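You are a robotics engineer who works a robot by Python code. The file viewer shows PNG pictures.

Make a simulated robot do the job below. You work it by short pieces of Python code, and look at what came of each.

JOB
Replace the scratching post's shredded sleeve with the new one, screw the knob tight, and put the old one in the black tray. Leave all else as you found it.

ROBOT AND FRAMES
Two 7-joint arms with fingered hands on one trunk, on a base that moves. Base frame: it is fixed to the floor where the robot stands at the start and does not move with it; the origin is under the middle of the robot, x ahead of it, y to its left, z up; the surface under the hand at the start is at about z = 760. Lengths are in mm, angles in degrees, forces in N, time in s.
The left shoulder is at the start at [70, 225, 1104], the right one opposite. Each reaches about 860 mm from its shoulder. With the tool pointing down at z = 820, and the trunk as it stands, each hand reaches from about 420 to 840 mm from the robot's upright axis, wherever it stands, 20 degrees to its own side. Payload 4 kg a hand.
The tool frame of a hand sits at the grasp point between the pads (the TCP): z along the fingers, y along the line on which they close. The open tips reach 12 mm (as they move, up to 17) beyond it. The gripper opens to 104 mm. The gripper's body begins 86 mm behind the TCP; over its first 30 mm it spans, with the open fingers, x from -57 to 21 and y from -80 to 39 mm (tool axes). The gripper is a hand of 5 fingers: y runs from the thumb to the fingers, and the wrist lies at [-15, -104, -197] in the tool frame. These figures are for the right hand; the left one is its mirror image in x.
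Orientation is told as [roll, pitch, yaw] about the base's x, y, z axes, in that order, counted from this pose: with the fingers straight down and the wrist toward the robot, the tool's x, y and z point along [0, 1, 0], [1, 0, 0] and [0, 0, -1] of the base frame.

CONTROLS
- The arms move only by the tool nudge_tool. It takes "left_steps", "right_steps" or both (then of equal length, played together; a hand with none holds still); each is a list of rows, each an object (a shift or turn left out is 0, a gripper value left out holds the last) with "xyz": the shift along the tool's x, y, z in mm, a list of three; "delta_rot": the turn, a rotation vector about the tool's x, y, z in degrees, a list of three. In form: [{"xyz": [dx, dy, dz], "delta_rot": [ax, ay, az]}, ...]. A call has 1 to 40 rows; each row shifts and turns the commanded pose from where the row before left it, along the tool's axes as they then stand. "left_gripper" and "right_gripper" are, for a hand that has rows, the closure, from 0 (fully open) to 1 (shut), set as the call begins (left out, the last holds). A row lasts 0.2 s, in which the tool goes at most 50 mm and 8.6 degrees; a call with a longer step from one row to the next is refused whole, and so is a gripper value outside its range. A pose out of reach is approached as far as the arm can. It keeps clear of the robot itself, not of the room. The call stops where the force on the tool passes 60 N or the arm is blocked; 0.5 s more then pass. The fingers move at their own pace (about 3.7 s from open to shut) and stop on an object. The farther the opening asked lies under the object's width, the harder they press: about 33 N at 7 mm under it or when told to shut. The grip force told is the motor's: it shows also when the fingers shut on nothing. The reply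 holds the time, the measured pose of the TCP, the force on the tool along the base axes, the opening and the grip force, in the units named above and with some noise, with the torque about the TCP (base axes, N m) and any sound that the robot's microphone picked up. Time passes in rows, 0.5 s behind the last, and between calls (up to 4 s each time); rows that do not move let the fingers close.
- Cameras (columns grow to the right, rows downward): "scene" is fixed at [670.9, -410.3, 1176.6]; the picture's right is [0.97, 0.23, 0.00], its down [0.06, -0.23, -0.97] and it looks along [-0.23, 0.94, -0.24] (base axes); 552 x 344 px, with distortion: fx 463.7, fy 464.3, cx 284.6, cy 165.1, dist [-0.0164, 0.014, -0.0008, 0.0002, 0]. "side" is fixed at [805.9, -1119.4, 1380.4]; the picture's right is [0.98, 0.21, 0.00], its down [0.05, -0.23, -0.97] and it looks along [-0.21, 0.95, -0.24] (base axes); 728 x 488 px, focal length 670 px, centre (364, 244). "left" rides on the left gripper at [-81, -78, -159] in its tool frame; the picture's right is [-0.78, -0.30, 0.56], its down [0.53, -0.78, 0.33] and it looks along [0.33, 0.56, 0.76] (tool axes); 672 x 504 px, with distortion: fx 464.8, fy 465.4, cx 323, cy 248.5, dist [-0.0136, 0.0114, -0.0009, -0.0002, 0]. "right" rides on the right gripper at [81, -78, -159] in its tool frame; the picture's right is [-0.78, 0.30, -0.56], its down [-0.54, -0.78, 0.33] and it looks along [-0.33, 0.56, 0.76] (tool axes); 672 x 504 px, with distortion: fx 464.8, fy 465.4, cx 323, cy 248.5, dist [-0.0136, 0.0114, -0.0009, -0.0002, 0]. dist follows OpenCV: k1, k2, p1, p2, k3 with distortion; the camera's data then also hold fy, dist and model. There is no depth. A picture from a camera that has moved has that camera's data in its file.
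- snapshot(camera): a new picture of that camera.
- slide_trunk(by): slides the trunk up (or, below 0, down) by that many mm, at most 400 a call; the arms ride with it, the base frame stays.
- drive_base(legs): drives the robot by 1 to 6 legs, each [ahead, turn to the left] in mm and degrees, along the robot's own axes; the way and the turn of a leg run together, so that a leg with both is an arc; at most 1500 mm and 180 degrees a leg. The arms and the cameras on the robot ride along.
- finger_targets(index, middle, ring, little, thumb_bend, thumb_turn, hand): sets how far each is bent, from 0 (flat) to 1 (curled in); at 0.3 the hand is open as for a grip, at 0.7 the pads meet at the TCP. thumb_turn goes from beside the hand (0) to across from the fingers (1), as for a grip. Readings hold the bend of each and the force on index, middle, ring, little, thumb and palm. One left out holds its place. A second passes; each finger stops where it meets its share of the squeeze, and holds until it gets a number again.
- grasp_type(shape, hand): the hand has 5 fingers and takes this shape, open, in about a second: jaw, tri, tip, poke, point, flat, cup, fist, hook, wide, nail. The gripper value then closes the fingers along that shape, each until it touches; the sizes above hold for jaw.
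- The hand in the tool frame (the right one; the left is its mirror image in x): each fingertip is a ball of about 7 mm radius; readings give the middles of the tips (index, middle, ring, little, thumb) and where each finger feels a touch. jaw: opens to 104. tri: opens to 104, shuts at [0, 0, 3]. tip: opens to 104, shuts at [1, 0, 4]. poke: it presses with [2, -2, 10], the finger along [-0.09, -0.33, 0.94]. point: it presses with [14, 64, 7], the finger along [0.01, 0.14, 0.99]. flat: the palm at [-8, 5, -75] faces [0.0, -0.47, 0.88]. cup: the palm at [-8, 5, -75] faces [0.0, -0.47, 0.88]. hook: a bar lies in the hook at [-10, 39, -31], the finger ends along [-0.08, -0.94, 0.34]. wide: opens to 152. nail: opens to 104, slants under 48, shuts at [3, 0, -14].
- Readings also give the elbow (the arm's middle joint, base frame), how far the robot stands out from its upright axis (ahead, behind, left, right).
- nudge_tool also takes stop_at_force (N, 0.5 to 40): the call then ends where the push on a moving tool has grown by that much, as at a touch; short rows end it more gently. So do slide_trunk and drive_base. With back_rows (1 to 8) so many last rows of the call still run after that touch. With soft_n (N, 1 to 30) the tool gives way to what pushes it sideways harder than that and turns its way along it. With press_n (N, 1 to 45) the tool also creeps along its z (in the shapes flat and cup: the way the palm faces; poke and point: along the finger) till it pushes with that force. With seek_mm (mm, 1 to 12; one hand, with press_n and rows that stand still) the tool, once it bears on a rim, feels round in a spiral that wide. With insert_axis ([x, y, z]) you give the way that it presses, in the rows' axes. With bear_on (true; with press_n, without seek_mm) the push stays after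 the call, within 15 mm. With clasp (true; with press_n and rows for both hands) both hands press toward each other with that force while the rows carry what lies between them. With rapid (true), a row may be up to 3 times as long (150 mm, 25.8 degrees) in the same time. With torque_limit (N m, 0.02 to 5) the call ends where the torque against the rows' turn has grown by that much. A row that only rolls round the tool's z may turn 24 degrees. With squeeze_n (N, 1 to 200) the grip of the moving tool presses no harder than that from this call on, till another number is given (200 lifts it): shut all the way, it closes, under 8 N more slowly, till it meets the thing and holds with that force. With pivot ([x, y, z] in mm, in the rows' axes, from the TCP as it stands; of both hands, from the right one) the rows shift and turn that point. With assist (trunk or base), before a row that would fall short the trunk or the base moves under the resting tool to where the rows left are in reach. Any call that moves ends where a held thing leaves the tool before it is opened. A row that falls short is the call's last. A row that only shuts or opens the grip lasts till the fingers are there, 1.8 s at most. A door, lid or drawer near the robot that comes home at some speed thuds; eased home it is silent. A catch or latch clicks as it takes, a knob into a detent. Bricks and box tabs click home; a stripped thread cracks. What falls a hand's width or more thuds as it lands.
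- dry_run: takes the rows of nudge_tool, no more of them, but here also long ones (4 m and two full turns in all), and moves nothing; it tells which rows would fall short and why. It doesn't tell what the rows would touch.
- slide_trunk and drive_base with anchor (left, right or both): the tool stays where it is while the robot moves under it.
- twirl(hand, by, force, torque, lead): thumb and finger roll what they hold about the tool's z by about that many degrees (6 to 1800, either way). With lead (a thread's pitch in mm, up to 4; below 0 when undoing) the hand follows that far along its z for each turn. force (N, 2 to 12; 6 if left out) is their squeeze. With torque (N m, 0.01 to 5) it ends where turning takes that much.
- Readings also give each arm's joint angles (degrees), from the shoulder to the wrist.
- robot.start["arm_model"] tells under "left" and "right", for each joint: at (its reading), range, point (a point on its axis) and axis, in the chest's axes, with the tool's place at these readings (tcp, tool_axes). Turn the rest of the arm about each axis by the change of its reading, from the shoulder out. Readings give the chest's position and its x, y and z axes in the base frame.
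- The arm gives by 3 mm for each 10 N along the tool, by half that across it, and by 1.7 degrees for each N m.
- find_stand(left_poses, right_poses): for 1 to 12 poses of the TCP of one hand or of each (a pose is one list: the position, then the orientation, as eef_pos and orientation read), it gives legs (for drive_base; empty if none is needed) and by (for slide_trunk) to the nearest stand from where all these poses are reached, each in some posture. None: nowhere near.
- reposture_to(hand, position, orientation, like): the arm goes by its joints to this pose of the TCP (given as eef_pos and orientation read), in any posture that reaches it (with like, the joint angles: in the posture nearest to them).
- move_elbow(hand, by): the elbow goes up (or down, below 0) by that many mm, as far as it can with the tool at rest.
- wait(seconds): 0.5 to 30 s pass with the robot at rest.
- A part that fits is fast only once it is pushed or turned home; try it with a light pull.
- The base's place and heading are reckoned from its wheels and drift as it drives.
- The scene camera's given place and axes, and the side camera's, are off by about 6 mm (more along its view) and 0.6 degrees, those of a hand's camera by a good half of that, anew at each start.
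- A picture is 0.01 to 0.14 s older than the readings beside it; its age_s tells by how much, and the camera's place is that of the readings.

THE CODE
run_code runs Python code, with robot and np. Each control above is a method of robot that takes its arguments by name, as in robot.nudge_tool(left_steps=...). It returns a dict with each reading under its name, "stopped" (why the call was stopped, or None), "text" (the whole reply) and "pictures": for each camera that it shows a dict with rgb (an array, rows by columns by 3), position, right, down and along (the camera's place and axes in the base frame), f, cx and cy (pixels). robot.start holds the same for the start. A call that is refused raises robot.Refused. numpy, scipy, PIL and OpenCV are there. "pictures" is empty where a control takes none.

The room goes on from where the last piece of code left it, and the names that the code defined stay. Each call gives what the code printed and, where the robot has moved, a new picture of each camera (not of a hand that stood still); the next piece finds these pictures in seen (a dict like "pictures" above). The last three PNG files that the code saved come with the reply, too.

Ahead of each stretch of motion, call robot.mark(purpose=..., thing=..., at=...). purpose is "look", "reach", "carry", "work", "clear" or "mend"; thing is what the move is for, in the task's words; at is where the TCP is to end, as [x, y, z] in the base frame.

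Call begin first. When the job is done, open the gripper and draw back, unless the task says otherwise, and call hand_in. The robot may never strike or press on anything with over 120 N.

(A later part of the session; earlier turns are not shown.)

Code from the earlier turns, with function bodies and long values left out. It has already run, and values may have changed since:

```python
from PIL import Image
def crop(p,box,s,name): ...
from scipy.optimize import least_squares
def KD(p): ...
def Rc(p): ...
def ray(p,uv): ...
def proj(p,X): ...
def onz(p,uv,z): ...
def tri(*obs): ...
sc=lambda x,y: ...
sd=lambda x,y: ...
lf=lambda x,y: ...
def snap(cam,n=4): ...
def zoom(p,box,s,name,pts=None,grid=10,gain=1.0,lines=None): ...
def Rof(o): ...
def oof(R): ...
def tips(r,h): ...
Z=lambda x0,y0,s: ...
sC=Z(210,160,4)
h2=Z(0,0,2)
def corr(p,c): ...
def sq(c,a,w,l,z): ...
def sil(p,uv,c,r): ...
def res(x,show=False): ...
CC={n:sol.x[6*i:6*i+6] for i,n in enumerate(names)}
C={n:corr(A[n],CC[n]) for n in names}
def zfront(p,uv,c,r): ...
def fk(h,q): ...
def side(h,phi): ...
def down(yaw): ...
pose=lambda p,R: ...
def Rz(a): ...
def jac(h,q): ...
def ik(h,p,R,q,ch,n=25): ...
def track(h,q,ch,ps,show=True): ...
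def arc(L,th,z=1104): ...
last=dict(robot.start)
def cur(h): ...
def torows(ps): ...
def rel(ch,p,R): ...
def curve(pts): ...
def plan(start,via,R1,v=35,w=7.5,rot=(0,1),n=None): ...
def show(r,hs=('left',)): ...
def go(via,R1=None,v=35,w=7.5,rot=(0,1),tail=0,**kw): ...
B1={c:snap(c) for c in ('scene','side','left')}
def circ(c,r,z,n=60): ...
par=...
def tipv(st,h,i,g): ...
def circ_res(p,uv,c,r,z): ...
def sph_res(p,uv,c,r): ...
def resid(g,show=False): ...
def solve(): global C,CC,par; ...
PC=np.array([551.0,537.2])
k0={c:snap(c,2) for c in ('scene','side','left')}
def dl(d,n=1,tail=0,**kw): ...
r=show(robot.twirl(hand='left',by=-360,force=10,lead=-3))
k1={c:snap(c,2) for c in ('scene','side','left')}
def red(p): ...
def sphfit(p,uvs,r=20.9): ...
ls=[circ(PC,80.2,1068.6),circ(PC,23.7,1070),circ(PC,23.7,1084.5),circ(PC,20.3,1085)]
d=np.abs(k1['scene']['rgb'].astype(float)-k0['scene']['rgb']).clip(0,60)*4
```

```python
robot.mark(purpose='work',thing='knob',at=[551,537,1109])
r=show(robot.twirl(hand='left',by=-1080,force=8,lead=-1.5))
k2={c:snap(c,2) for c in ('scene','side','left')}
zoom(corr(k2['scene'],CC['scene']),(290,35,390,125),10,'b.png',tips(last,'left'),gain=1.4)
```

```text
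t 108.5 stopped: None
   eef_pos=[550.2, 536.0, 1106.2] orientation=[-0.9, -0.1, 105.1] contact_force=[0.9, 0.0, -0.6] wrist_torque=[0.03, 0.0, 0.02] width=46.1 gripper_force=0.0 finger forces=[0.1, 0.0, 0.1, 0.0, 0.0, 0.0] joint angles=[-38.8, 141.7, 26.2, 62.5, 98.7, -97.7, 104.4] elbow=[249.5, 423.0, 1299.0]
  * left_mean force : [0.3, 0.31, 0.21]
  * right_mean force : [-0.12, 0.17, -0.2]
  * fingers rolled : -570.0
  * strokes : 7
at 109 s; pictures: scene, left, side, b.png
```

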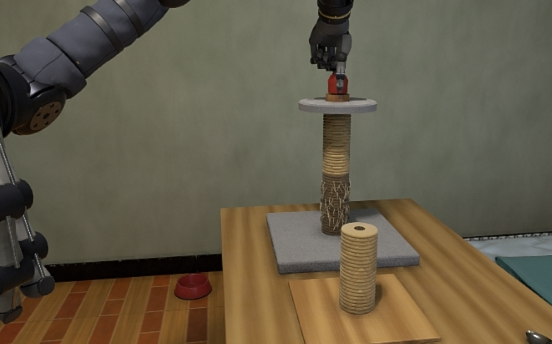

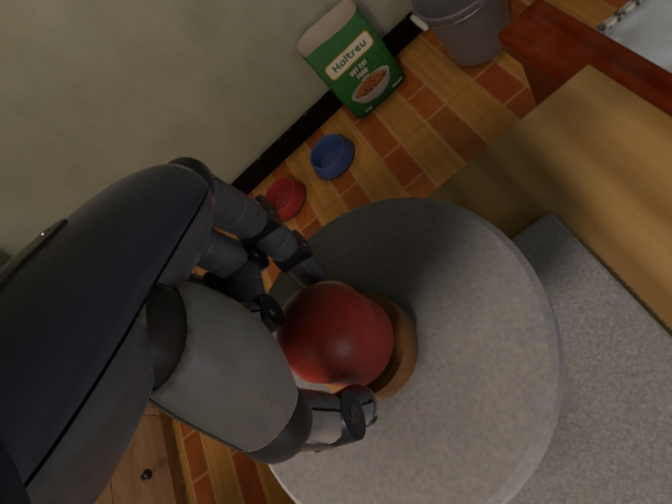

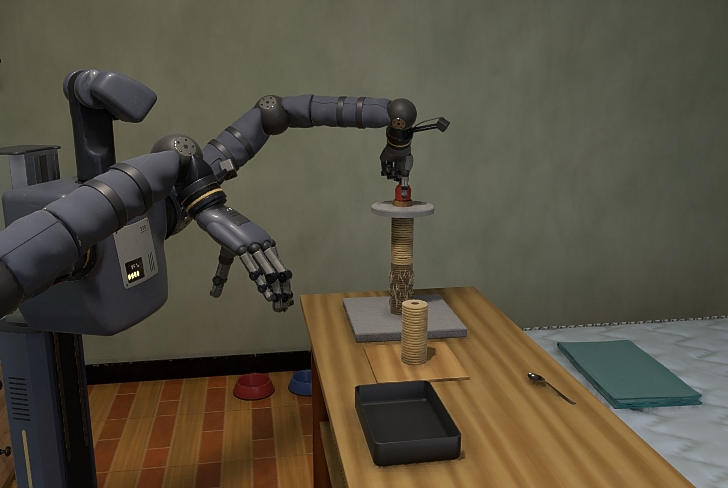

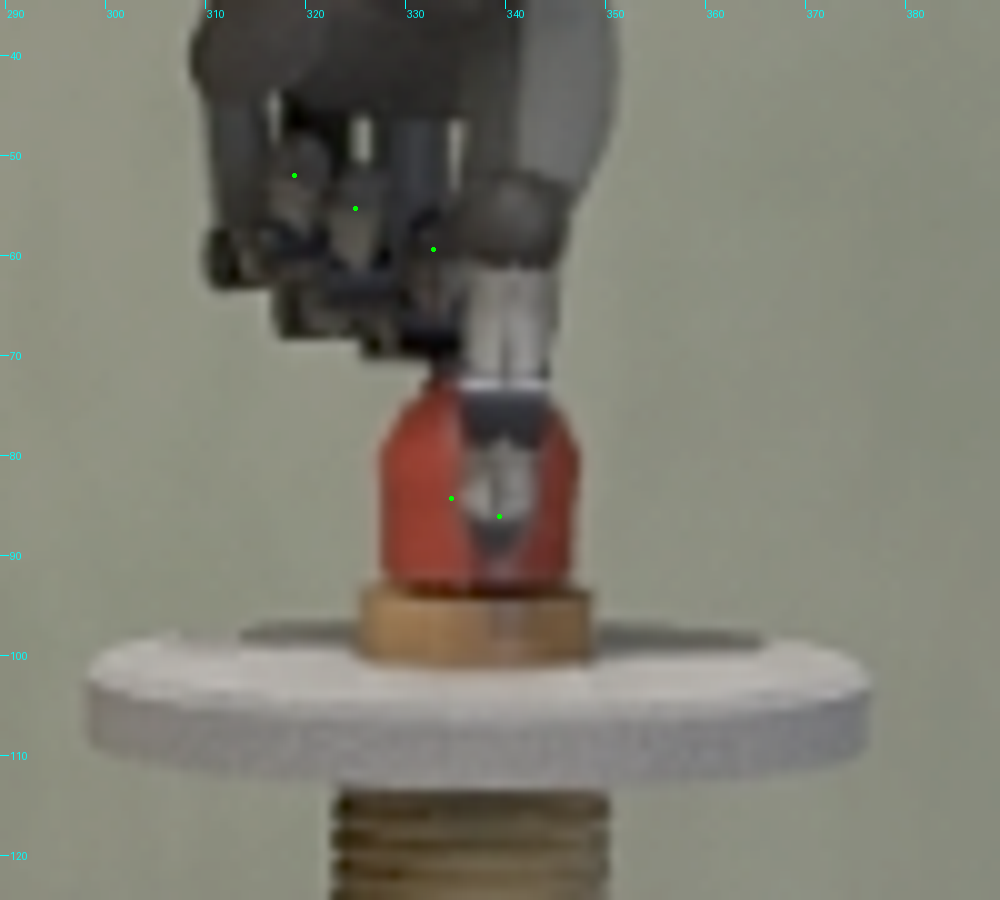

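```python
print(r['text'][-400:])
ims=[zoom(k['scene'],(320,66,356,106),12,None,gain=1.4,grid=5) for k in (B1,k1,k2)]+[zoom(k['side'],(384,175,420,215),12,None,gain=1.4,grid=5) for k in (B1,k1,k2)]
def tile(ims,nc,name):
    w=max(i.width for i in ims);h=max(i.height for i in ims); o=Image.new('RGB',(w*nc,h*(-(-len(ims)//nc))))
    for j,i in enumerate(ims): o.paste(i,(w*(j%nc),h*(j//nc)))
    o.save(name)
tile(ims,3,'a.png')
```

```text
8.7], [-0.1, -59.0, 2.4]]
right_joint angles: [104.7, 63.0, -70.9, 126.6, -100.9, 100.5, -111.0]
right_elbow: [231.1, -508.7, 1152.6]
trunk travel left (down, up): [-598.0, 342.0]
robot x, y, heading: [1.3, -2.9, -0.1]
stands out: [603.0, 270.0, 589.0, 581.0]
chest position: [0.6, -0.2, 1103.2]
chest axes: [[1.0, 0.0, -0.0002], [0.0, 1.0, 0.0], [0.0002, 0.0, 1.0]]
fingers rolled: -570.0
strokes: 7
at 109 s; pictures: a.png
```

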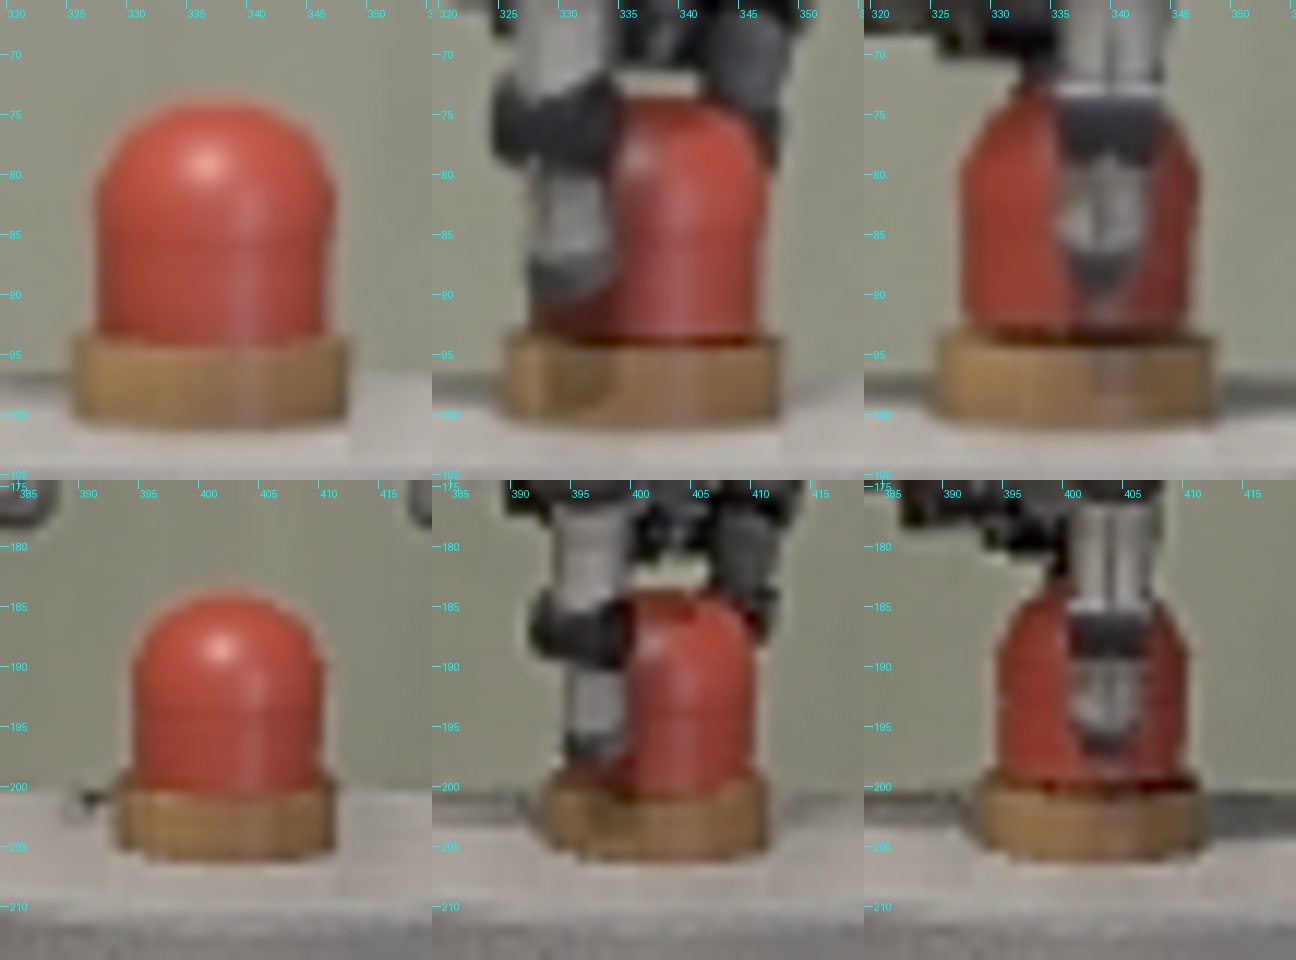

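```python
r=show(robot.twirl(hand='left',by=-720,force=8,lead=-1.25))
k3={c:snap(c,2) for c in ('scene','side','left')}
tile([zoom(k['scene'],(320,60,356,106),12,None,gain=1.4,grid=5) for k in (k1,k2,k3)]+[zoom(k['side'],(384,170,420,215),12,None,gain=1.4,grid=5) for k in (k1,k2,k3)],3,'a.png')
```

```text
t 169.3 stopped: None
   eef_pos=[551.9, 535.4, 1108.5] orientation=[-1.3, -0.6, 104.9] contact_force=[0.0, -0.2, 0.0] wrist_torque=[-0.01, -0.01, 0.03] width=40.0 gripper_force=0.0 finger forces=[0.1, 0.0, 0.0, 0.0, 0.0, 0.0] joint angles=[-38.7, 141.9, 26.2, 62.8, 98.3, -97.7, 104.8] elbow=[250.9, 422.1, 1302.5]
  * left_mean force : [-0.09, -0.31, -0.26]
  * right_mean force : [-0.19, 0.07, -0.08]
  * fingers rolled : -540.0
  * strokes : 7
at 169 s; pictures: scene, left, side, a.png
```

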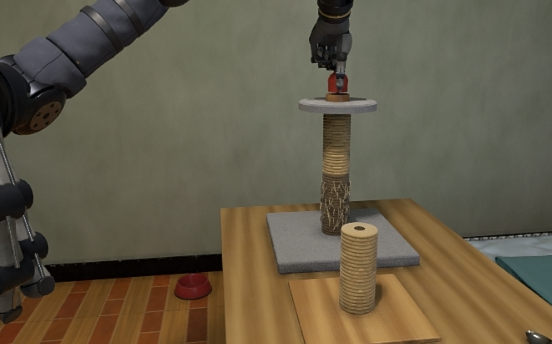

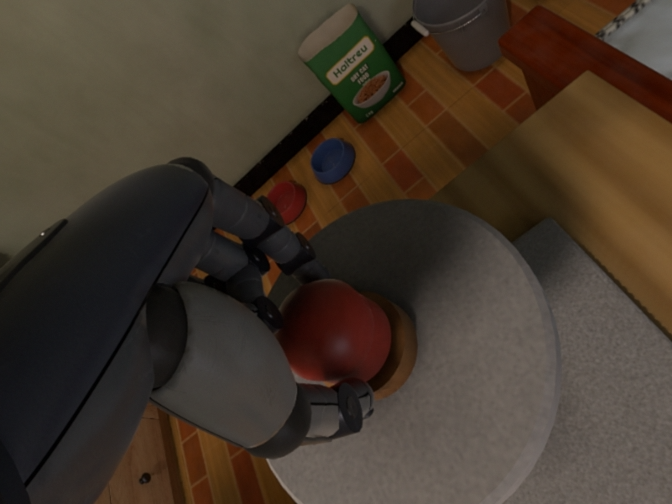

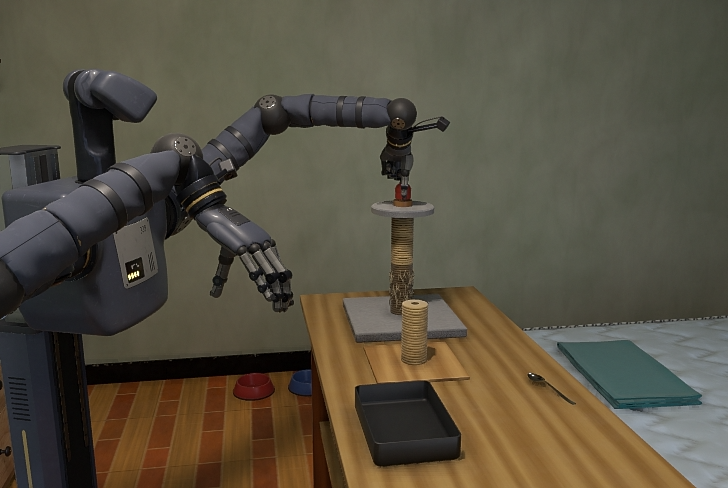

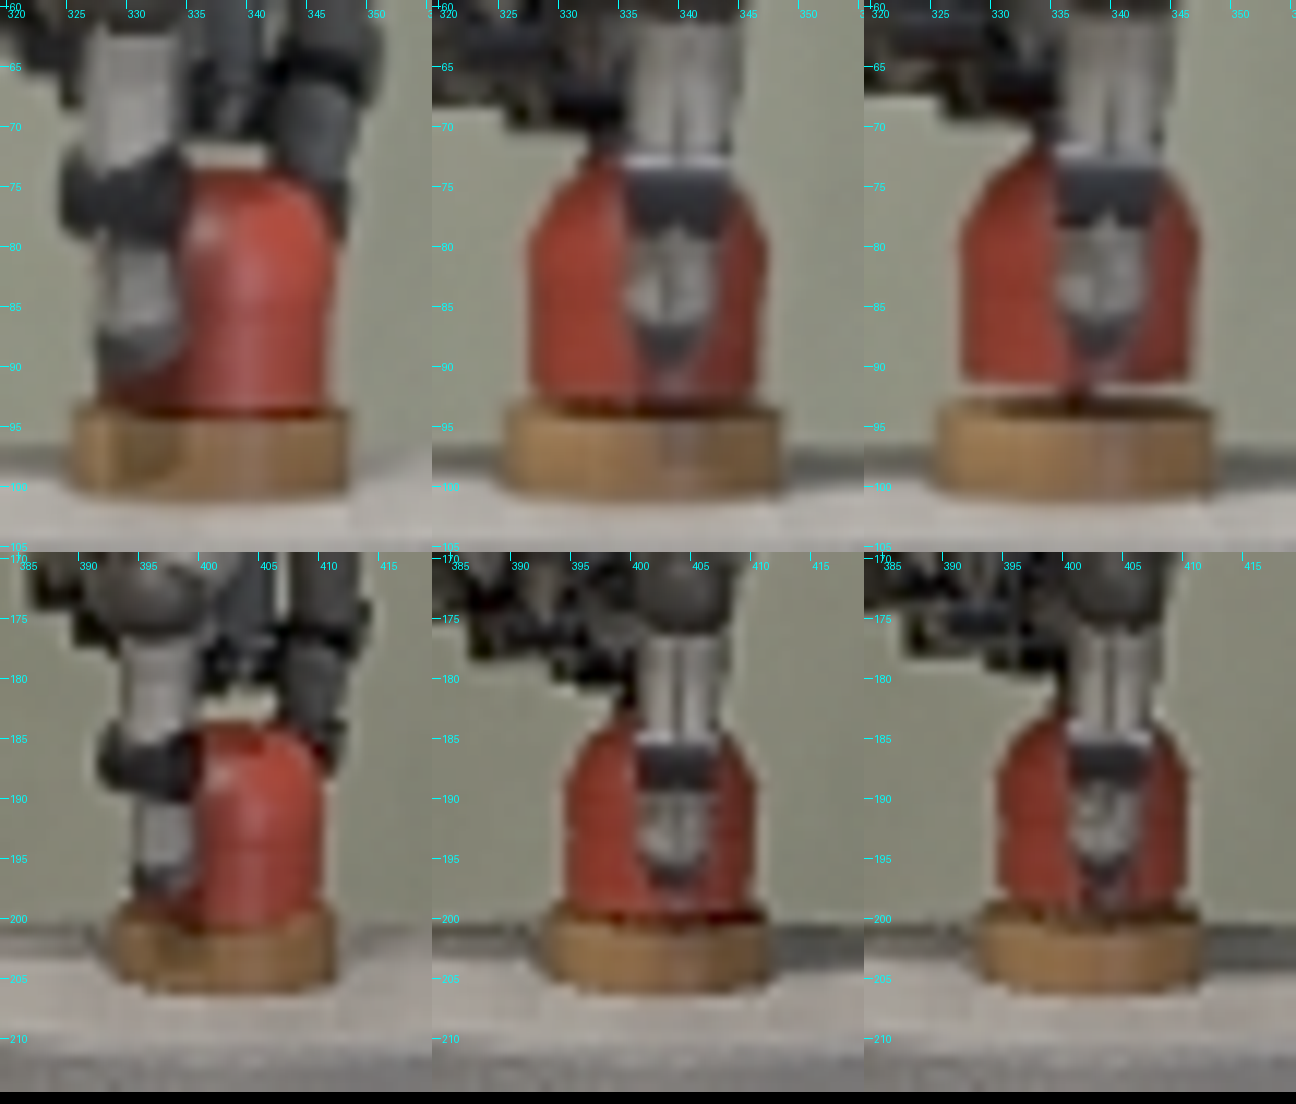

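```python
robot.mark(purpose='work',thing='knob',at=[551,537,1111])
r=show(robot.twirl(hand='left',by=-540,force=8,lead=-1.5))
k4={c:snap(c,2) for c in ('scene','side','left')}
tile([zoom(k['scene'],(320,60,356,106),12,None,gain=1.4,grid=5) for k in (k2,k3,k4)]+[zoom(k['side'],(384,170,420,215),12,None,gain=1.4,grid=5) for k in (k2,k3,k4)],3,'a.png')
```

```text
t 182.6 stopped: it has come off its thread and is still held
   eef_pos=[550.8, 535.0, 1112.1] orientation=[-1.3, -0.5, 104.9] contact_force=[-0.3, 0.6, -0.5] wrist_torque=[-0.02, -0.01, 0.02] width=36.9 gripper_force=8.4 finger forces=[7.2, 0.0, 0.1, 0.0, 7.1, 0.0] joint angles=[-38.4, 141.9, 26.5, 62.6, 98.3, -98.1, 104.6] elbow=[247.2, 419.0, 1302.4]
  * left_touch : [[0.1, 20.4, 3.2], None, None, None, [-1.1, -19.3, 2.0]]
  * fingers rolled : -120.0
  * strokes : 2
at 183 s; pictures: scene, left, side, a.png
```

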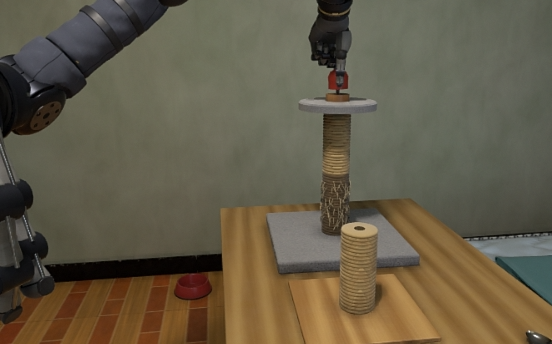

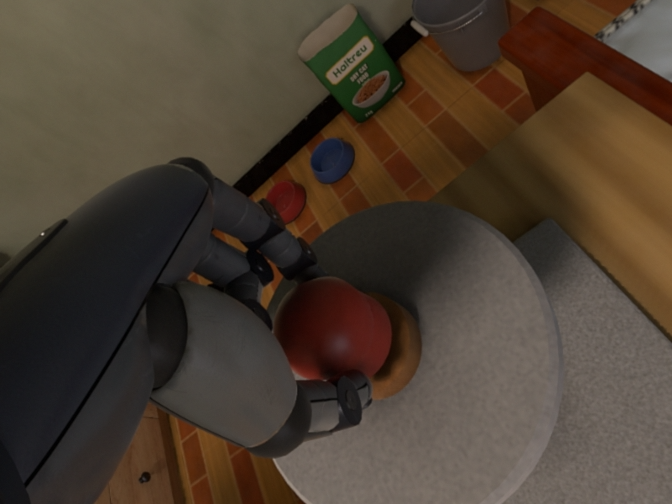

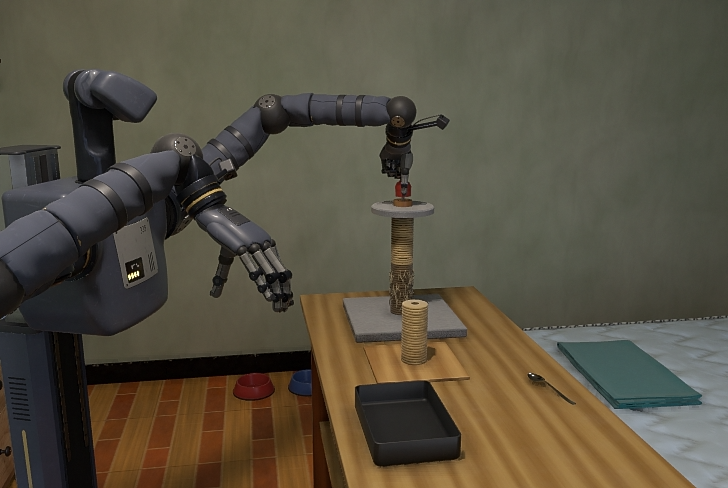

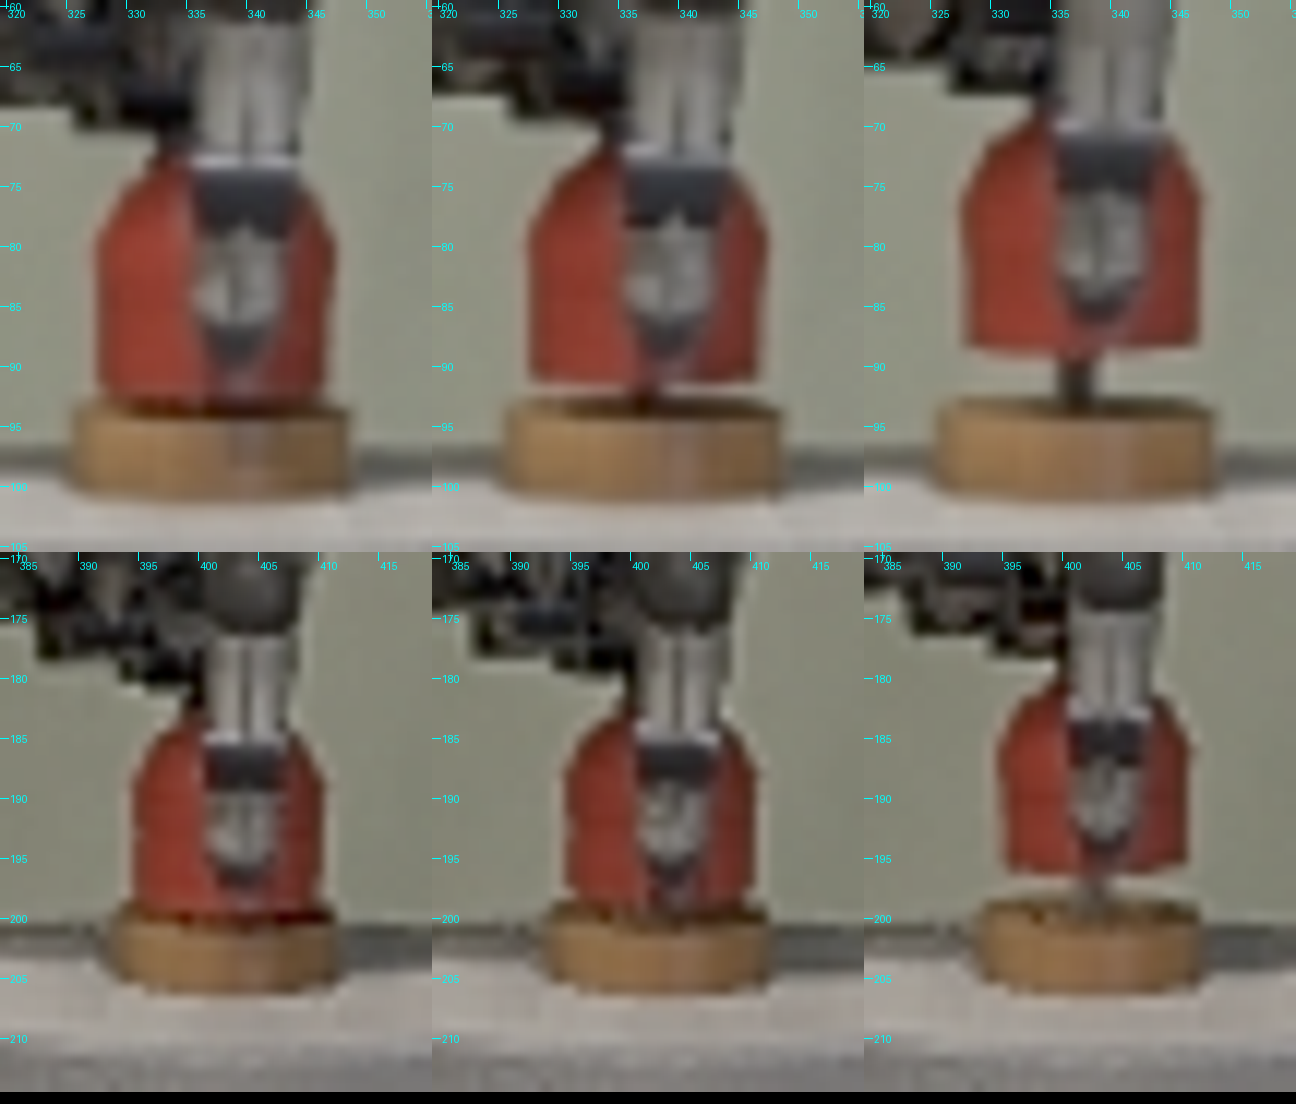

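```python
stK=dict(last)
robot.mark(purpose='carry',thing='knob',at=[456,713,779])
r=dl([0,0,32],4)
k5={c:snap(c,3) for c in ('scene','side','left')}; st5=dict(last)
tile([zoom(k5['scene'],(310,40,366,116),12,None,gain=1.4,grid=5),zoom(k5['side'],(374,150,430,226),12,None,gain=1.4,grid=5)],2,'a.png')
zoom(corr(k5['left'],CC['left']),(260,260,480,440),6,'b.png',gain=1.8)
```

```text
t 183.8 stopped: None
   eef_pos=[551.2, 534.5, 1145.4] orientation=[-1.3, -0.5, 104.9] contact_force=[-0.2, 0.6, 0.0] wrist_torque=[-0.01, 0.01, 0.01] width=29.4 gripper_force=32.7 finger forces=[30.4, 0.0, 0.0, 0.0, 30.2, 0.0] joint angles=[-37.8, 144.0, 27.1, 57.6, 98.9, -100.7, 100.4] elbow=[253.0, 410.9, 1308.1]
  * left_touch : [[-0.5, 21.0, 2.4], None, None, None, [-1.3, -18.0, 1.4]]
  * left joints allow a turn about the tool's z of : [160.0, -20.0]
at 184 s; pictures: scene, left, side, a.png, b.png
```

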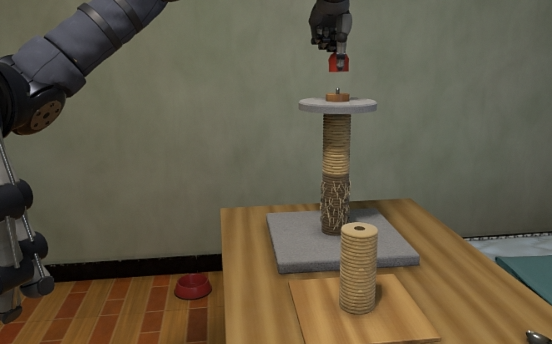

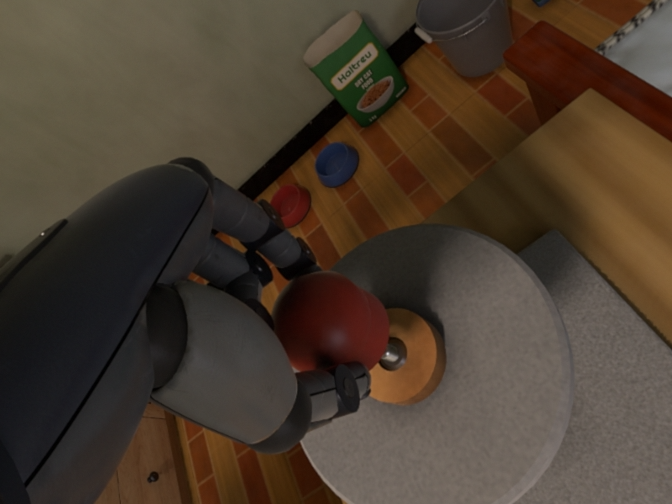

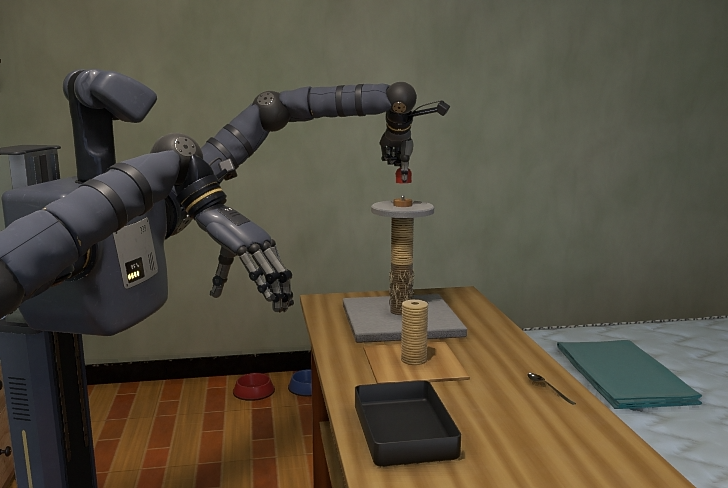

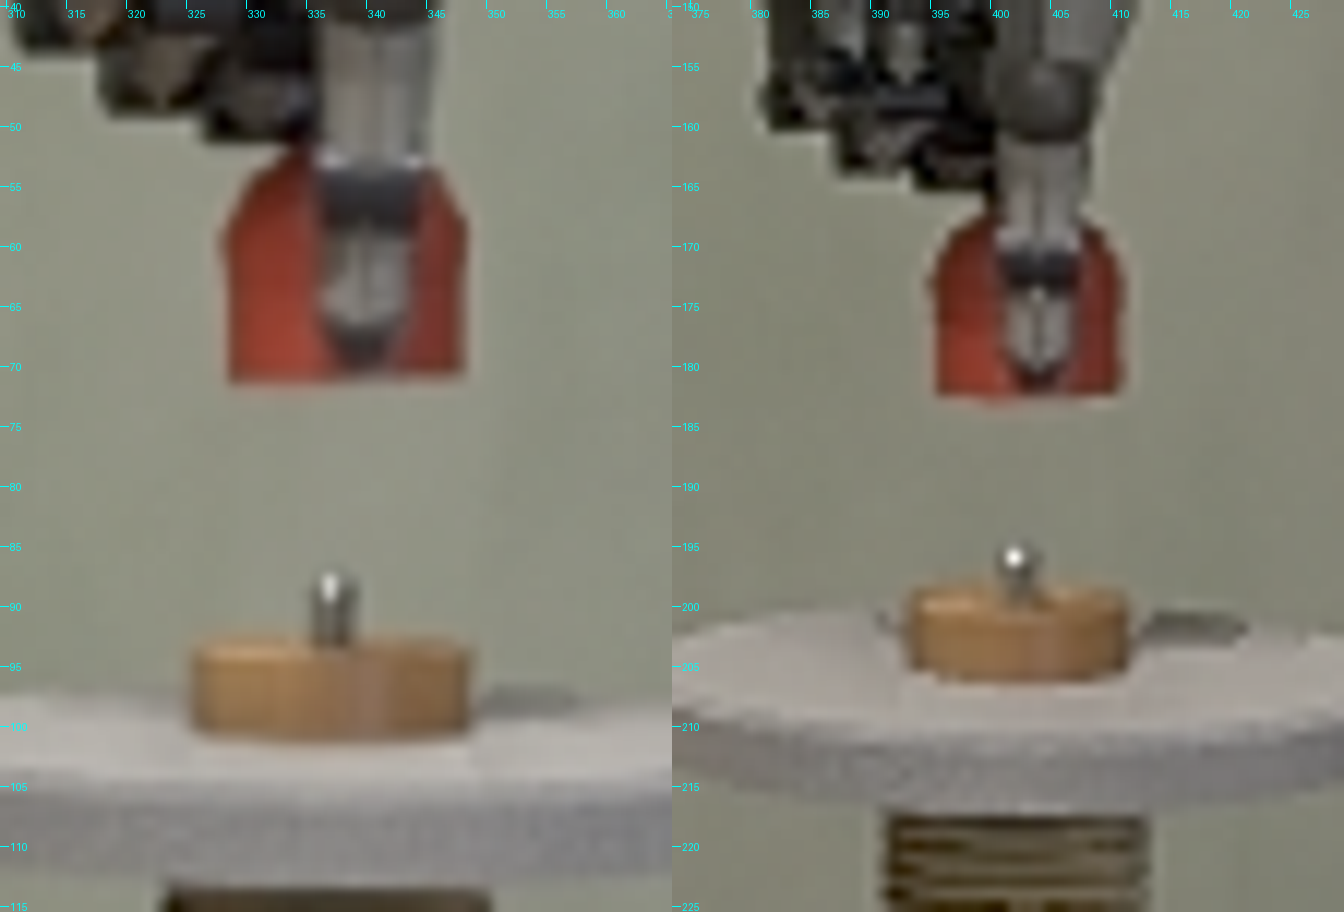

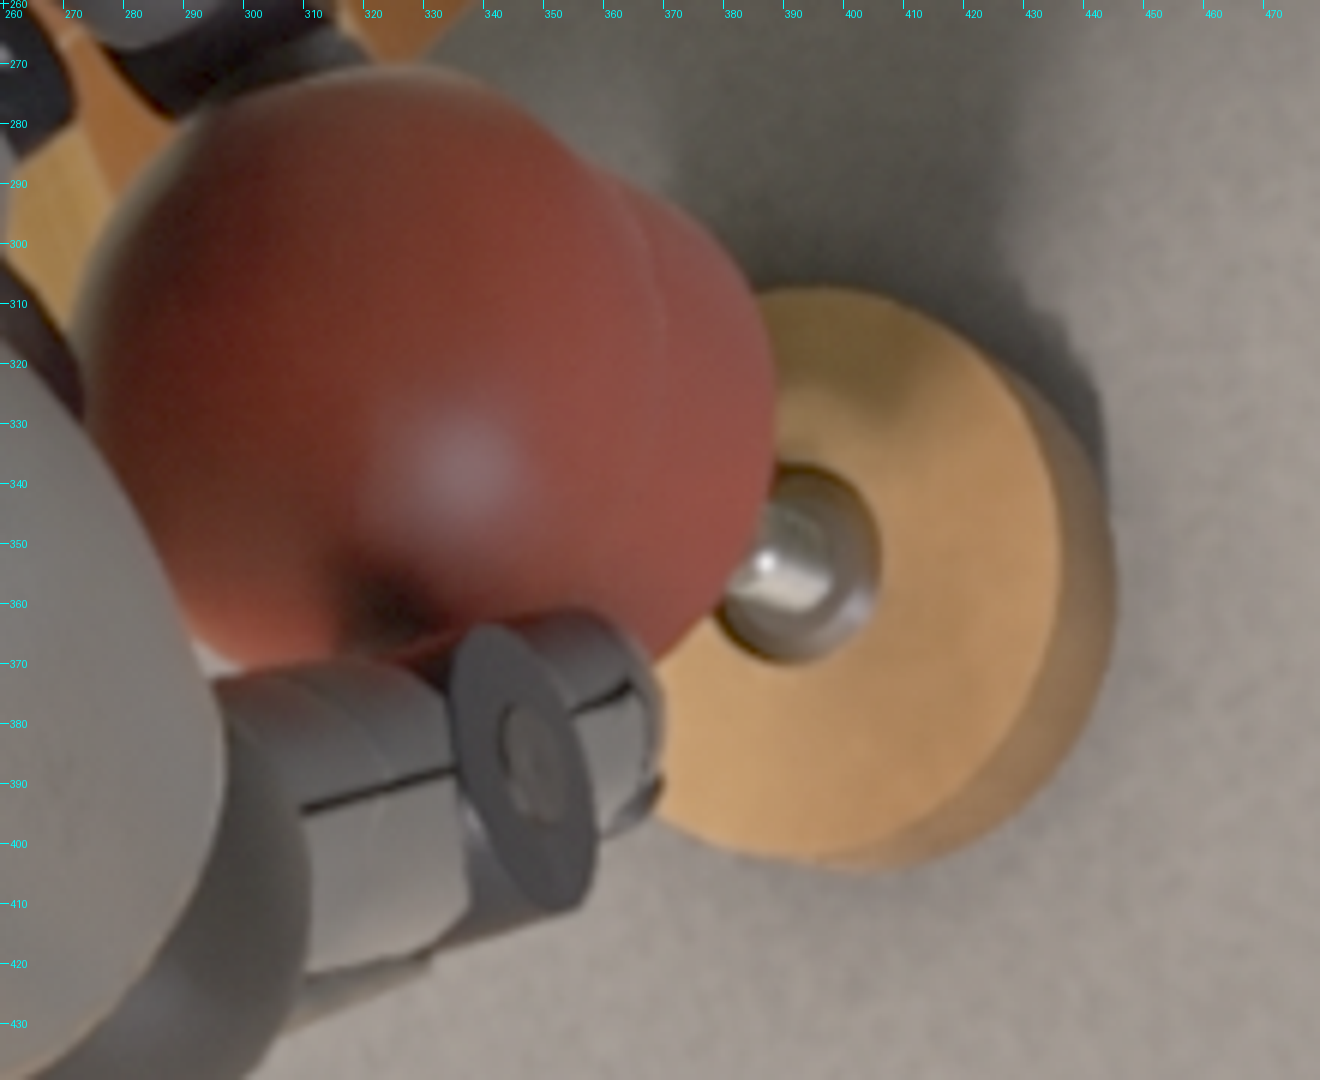

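```python
nT=np.array([np.cos(np.radians(22)),np.sin(np.radians(22))]); tT=np.array([-nT[1],nT[0]])
nt=lambda X:np.array([X[:2]@nT,X[:2]@tT]); xy=lambda n,t:n*nT+t*tT
p=corr(k5['left'],CC['left'])
for nm,pp,uv,z in [('tcorner',p,(591,89),763),('edge',p,(430,223),763),('bcorner',p,(552,229),783.5),('edge',C['left'],h2(345,840),763),('edge',C['left'],h2(418,1000),763),('front',C['left'],(670,200),763),('front',C['left'],(414,502),763),('corner',C['scene'],sC(41,193),763),('corner',C['side'],(300,294.8),763)]:
    X=onz(pp,uv,z); print(nm,X,nt(X))
for k,X in sq(par['bc'],par['ba'][0],278,278,783).items(): print(k,X,nt(X))
f=Z(260,260,6)
uv=[f(*a) for a in [(820,286),(960,332),(1058,550),(1000,745),(800,857),(690,835)]]
s=least_squares(lambda c:[circ_res(p,u,c[:2],c[2],1084.5) for u in uv],[551,537,23.7]);print('collar',s.x,s.fun)
uv=[f(*a) for a in [(800,461),(860,492),(882,555),(855,635),(790,665),(722,628)]]
s=least_squares(lambda c:[circ_res(p,u,c[:2],c[2],1084.5) for u in uv],[551,537,8]);print('hole',s.x,s.fun)
```

```text
tcorner [720.49 881.56 763.  ] [998.27 547.46]
edge [490.38 782.19 763.  ] [747.69 541.53]
bcorner [628.51 710.28 783.5 ] [848.82 423.12]
edge [487.48 792.19 763.  ] [748.74 551.89]
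edge [376.86 748.98 763.  ] [629.99 553.26]
front [417.85 211.56 763.  ] [466.67  39.62]
front [296.22 510.9  763.  ] [466.04 362.73]
corner [223.14 687.63 763.  ] [464.48 553.97]
corner [226.54 682.72 763.  ] [465.79 548.14]
nl [467.64 358.53 783.  ] [567.9  157.24]
nr [728.56 454.47 783.  ] [845.76 148.45]
fl [371.7  619.45 783.  ] [576.69 435.1 ]
fr [632.62 715.39 783.  ] [854.55 426.31]
collar [547.44 534.78  24.4 ] [-0.29  0.5  -0.39  0.13  0.02  0.01]
hole [547.72 534.61   8.6 ] [ 0.22 -0.06 -0.31  0.2   0.17 -0.25]
at 184 s; pictures: none, as the robot has not moved
```

```python
KP=xy(690,488); print(KP)
robot.mark(purpose='carry',thing='knob',at=[*KP,780])
r=go([[KP[0]-5,KP[1]+5,1165],[*KP,1000],[*KP,792]],down(5),rot=(0,.55),v=40,squeeze_n=15)
r=dl([0,0,-22],8,stop_at_force=2.5)
k6={c:snap(c,2) for c in ('scene','side','left')}
zoom(k6['scene'],(250,140,340,230),10,'a.png',gain=1.4)
```

```text
[456.95 710.94]
t 189.7 stopped: None
   eef_pos=[457.2, 711.2, 791.5] orientation=[0.1, -0.1, 4.9] contact_force=[-0.3, 0.1, -0.1] wrist_torque=[-0.02, 0.02, 0.02] width=31.4 gripper_force=14.9 finger forces=[14.6, 0.0, 0.0, 0.1, 14.6, 0.1] joint angles=[-53.1, 98.1, 18.1, 58.4, 144.9, -33.4, -48.6] elbow=[124.2, 551.1, 1117.5]
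  * left_touch : [[0.0, 19.3, 2.4], None, None, None, [1.5, -19.6, 3.0]]
  * left joints allow a turn about the tool's z of : [10.0, -110.0]
t 191.8 stopped: stopped in row 8 (left hand): the force on the tool changed by as much as was asked; the commanded pose now lies on the row's line, as far along as the tool got
   eef_pos=[456.9, 710.9, 776.0] orientation=[0.1, -0.2, 4.9] contact_force=[-0.7, 0.1, 0.8] wrist_torque=[0.01, -0.02, 0.04] width=32.0 gripper_force=14.9 finger forces=[15.2, 0.0, 0.1, 0.0, 15.5, 0.1] joint angles=[-61.7, 99.5, 22.3, 56.8, 152.2, -31.6, -53.6] elbow=[133.7, 545.8, 1117.7]
  * left_touch : [[0.6, 18.5, 2.7], None, None, None, [-1.8, -17.8, 2.2]]
  * left joints allow a turn about the tool's z of : [0.0, -70.0]
  * stopped in row 8 (left hand) : the force on the tool changed by as much as was asked; the commanded pose now lies on the row's line, as far along as the tool got
at 192 s; pictures: scene, left, side, a.png
```

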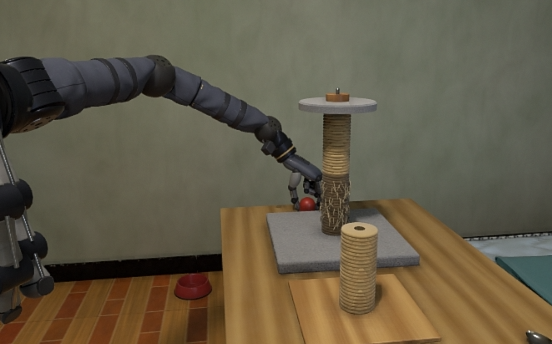

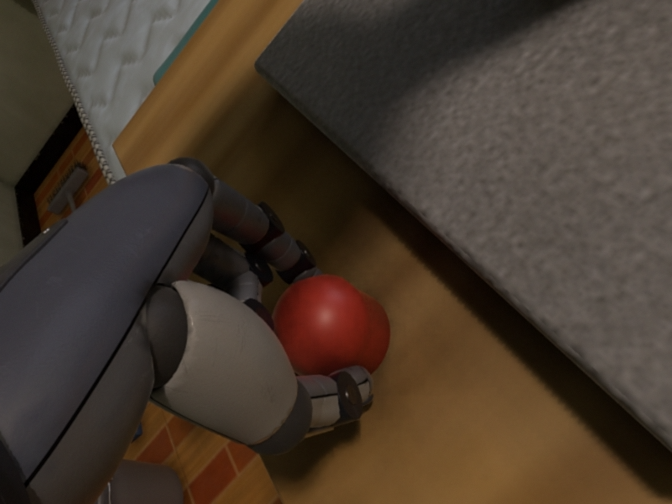

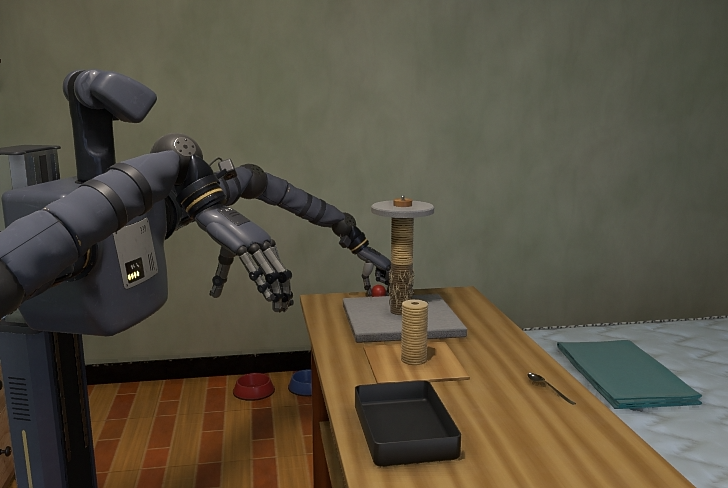

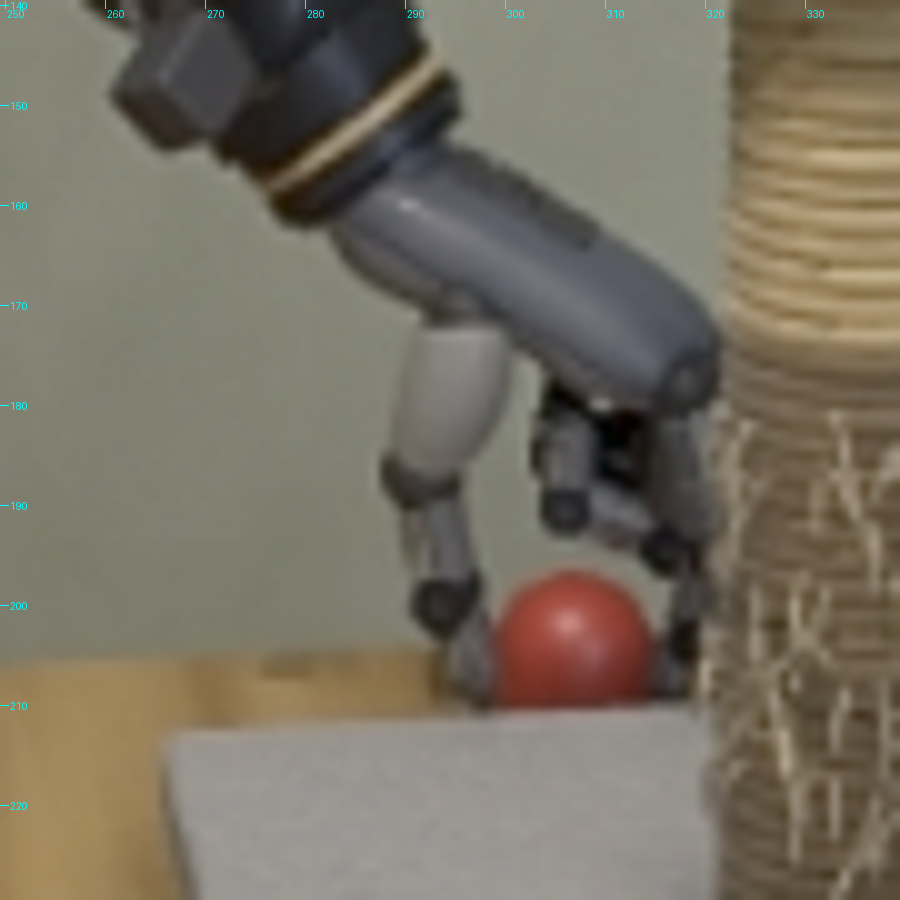

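```python
stKP=dict(last)
def go(via,R1=None,v=35,w=7.5,rot=(0,1),tail=0,head=0,dry=False,**kw):
    st=cur('left'); ps=plan(st,via,st[1] if R1 is None else R1,v,w,rot)
    rows=[{}]*head+torows(ps)+[{}]*tail; assert len(rows)<=40,len(rows)
    d=robot.dry_run(left_steps=rows)['text']
    if dry: print(len(rows),d); return ps
    if 'every row is in reach' not in d: raise Exception(d)
    return show(robot.nudge_tool(left_steps=rows,**kw))
via=[[*KP,900],[*KP,1150],[*PC,1128]]
ps=go(via,down(30),rot=(.4,1),v=42,dry=True)
for p,R in ps: print(round(np.linalg.norm(p[:2]-PC)),round(p[2]),end=' | ')
robot.mark(purpose='clear',thing='knob',at=[*KP,776])
r=show(robot.nudge_tool(left_steps=[{}],left_gripper=0.48))
k7={c:snap(c,2) for c in ('scene','left')}; st7=dict(last)
zoom(k7['left'],(200,200,460,440),4,'a.png',gain=1.4)
```

```text
16 every row is in reach
left fingertips at the last pose, as now bent (base frame): [[572.0, 551.0, 1123.0], [547.0, 545.0, 1186.0], [537.0, 559.0, 1193.0], [530.0, 569.0, 1198.0], [532.0, 526.0, 1125.0]]
198 776 | 198 782 | 198 802 | 198 834 | 198 873 | 198 912 | 198 951 | 198 990 | 198 1029 | 190 1068 | 168 1099 | 135 1119 | 97 1129 | 58 1131 | 26 1130 | 6 1129 | 0 1128 | t 193.3 stopped: None
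   eef_pos=[456.3, 710.5, 774.9] orientation=[0.1, -0.1, 4.9] contact_force=[-0.4, 0.2, 0.4] wrist_torque=[0.03, 0.02, 0.0] width=53.9 gripper_force=0.0 finger forces=[0.0, 0.0, 0.0, 0.1, 0.0, 0.0] joint angles=[-61.1, 99.3, 21.9, 57.1, 151.6, -31.6, -53.3] elbow=[132.7, 551.2, 1116.9]
  * left_mean force : [-0.04, 0.06, 0.33]
  * right_mean force : [-0.02, 0.25, 0.1]
  * left joints allow a turn about the tool's z of : [0.0, -70.0]
at 193 s; pictures: scene, left, side, a.png
```

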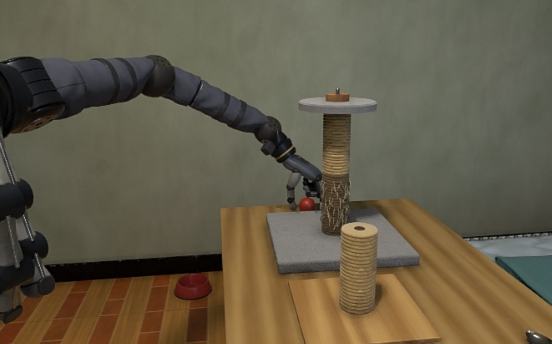

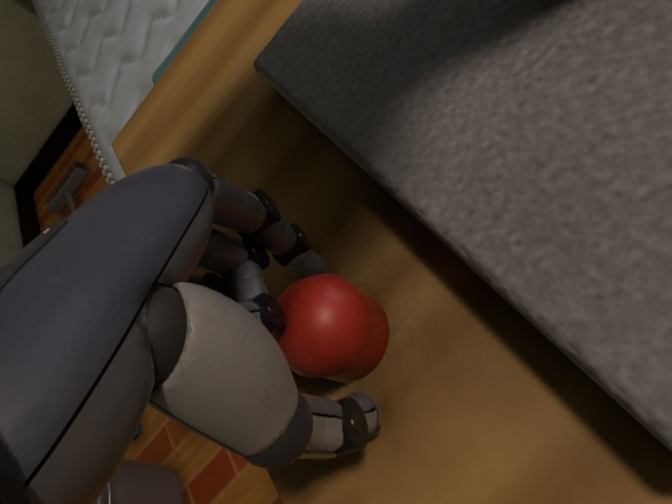

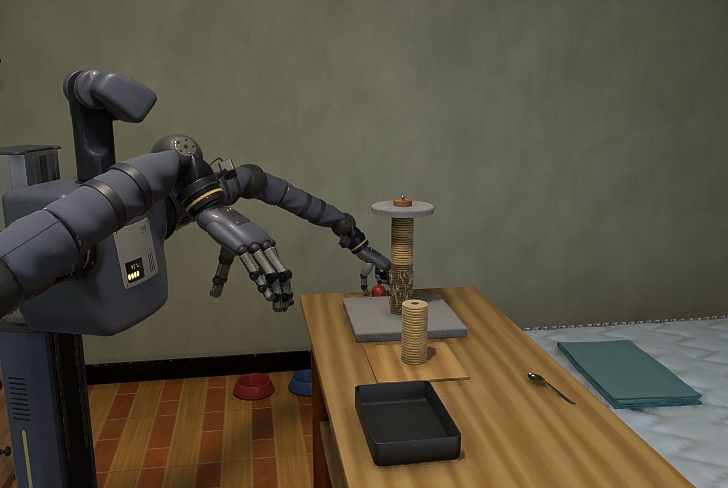

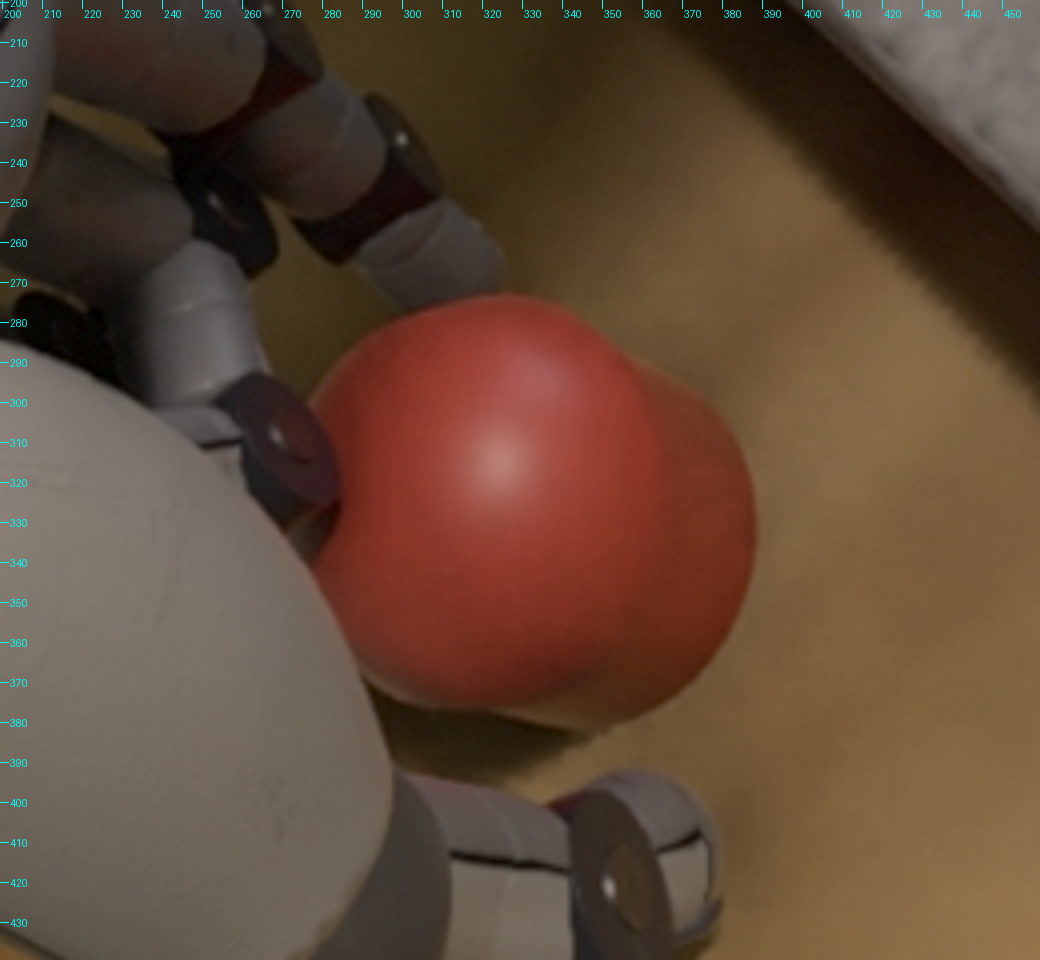

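```python
robot.mark(purpose='reach',thing='top platform of the scratching post',at=[*PC,1081])
r=go([[*KP,900],[*KP,1150],[*PC,1125]],down(30),rot=(.4,1),v=42,left_gripper=0.3)
r=show(robot.grasp_type(shape='tri',hand='left')); print(last['left_fingertips'])
p0={c:snap(c,3) for c in ('scene','side','left')}; stp0=dict(last)
ls=[circ(PC,80.2,1068.6),circ(PC,23.7,1070),circ(PC,23.7,1084.5),circ(PC,8.3,1084.5)]
zoom(corr(p0['left'],CC['left']),(260,220,480,440),5,'a.png',lines=ls,gain=1.4)
zoom(corr(p0['scene'],CC['scene']),(290,35,390,125),10,'b.png',tips(last,'left'),gain=1.4)
```

```text
t 196.9 stopped: None
   eef_pos=[553.0, 538.9, 1126.2] orientation=[0.3, 0.2, 30.2] contact_force=[0.0, 0.0, -0.3] wrist_torque=[0.02, 0.02, 0.03] width=71.7 gripper_force=0.1 finger forces=[0.0, 0.1, 0.1, 0.0, 0.1, 0.1] joint angles=[-20.9, 121.6, 28.1, 77.9, 97.0, -68.9, 36.0] elbow=[151.3, 501.9, 1262.7]
  * left joints allow a turn about the tool's z of : [80.0, -90.0]
t 197.8 stopped: None
   eef_pos=[553.0, 539.2, 1126.2] orientation=[0.2, 0.2, 30.1] contact_force=[1.4, -0.2, -0.4] wrist_torque=[0.0, 0.0, -0.03] width=95.8 gripper_force=0.1 finger forces=[0.0, 0.0, 0.0, 0.1, 0.0, 0.1] joint angles=[-20.9, 121.6, 28.1, 77.9, 97.1, -68.9, 35.9] elbow=[151.3, 501.9, 1262.7]
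[[-8.3, 59.2, 3.3], [9.2, 53.3, 4.1], [24.8, -6.9, -55.6], [36.9, -7.6, -61.5], [-0.3, -59.0, 1.8]]
at 198 s; pictures: scene, left, side, a.png, b.png
```

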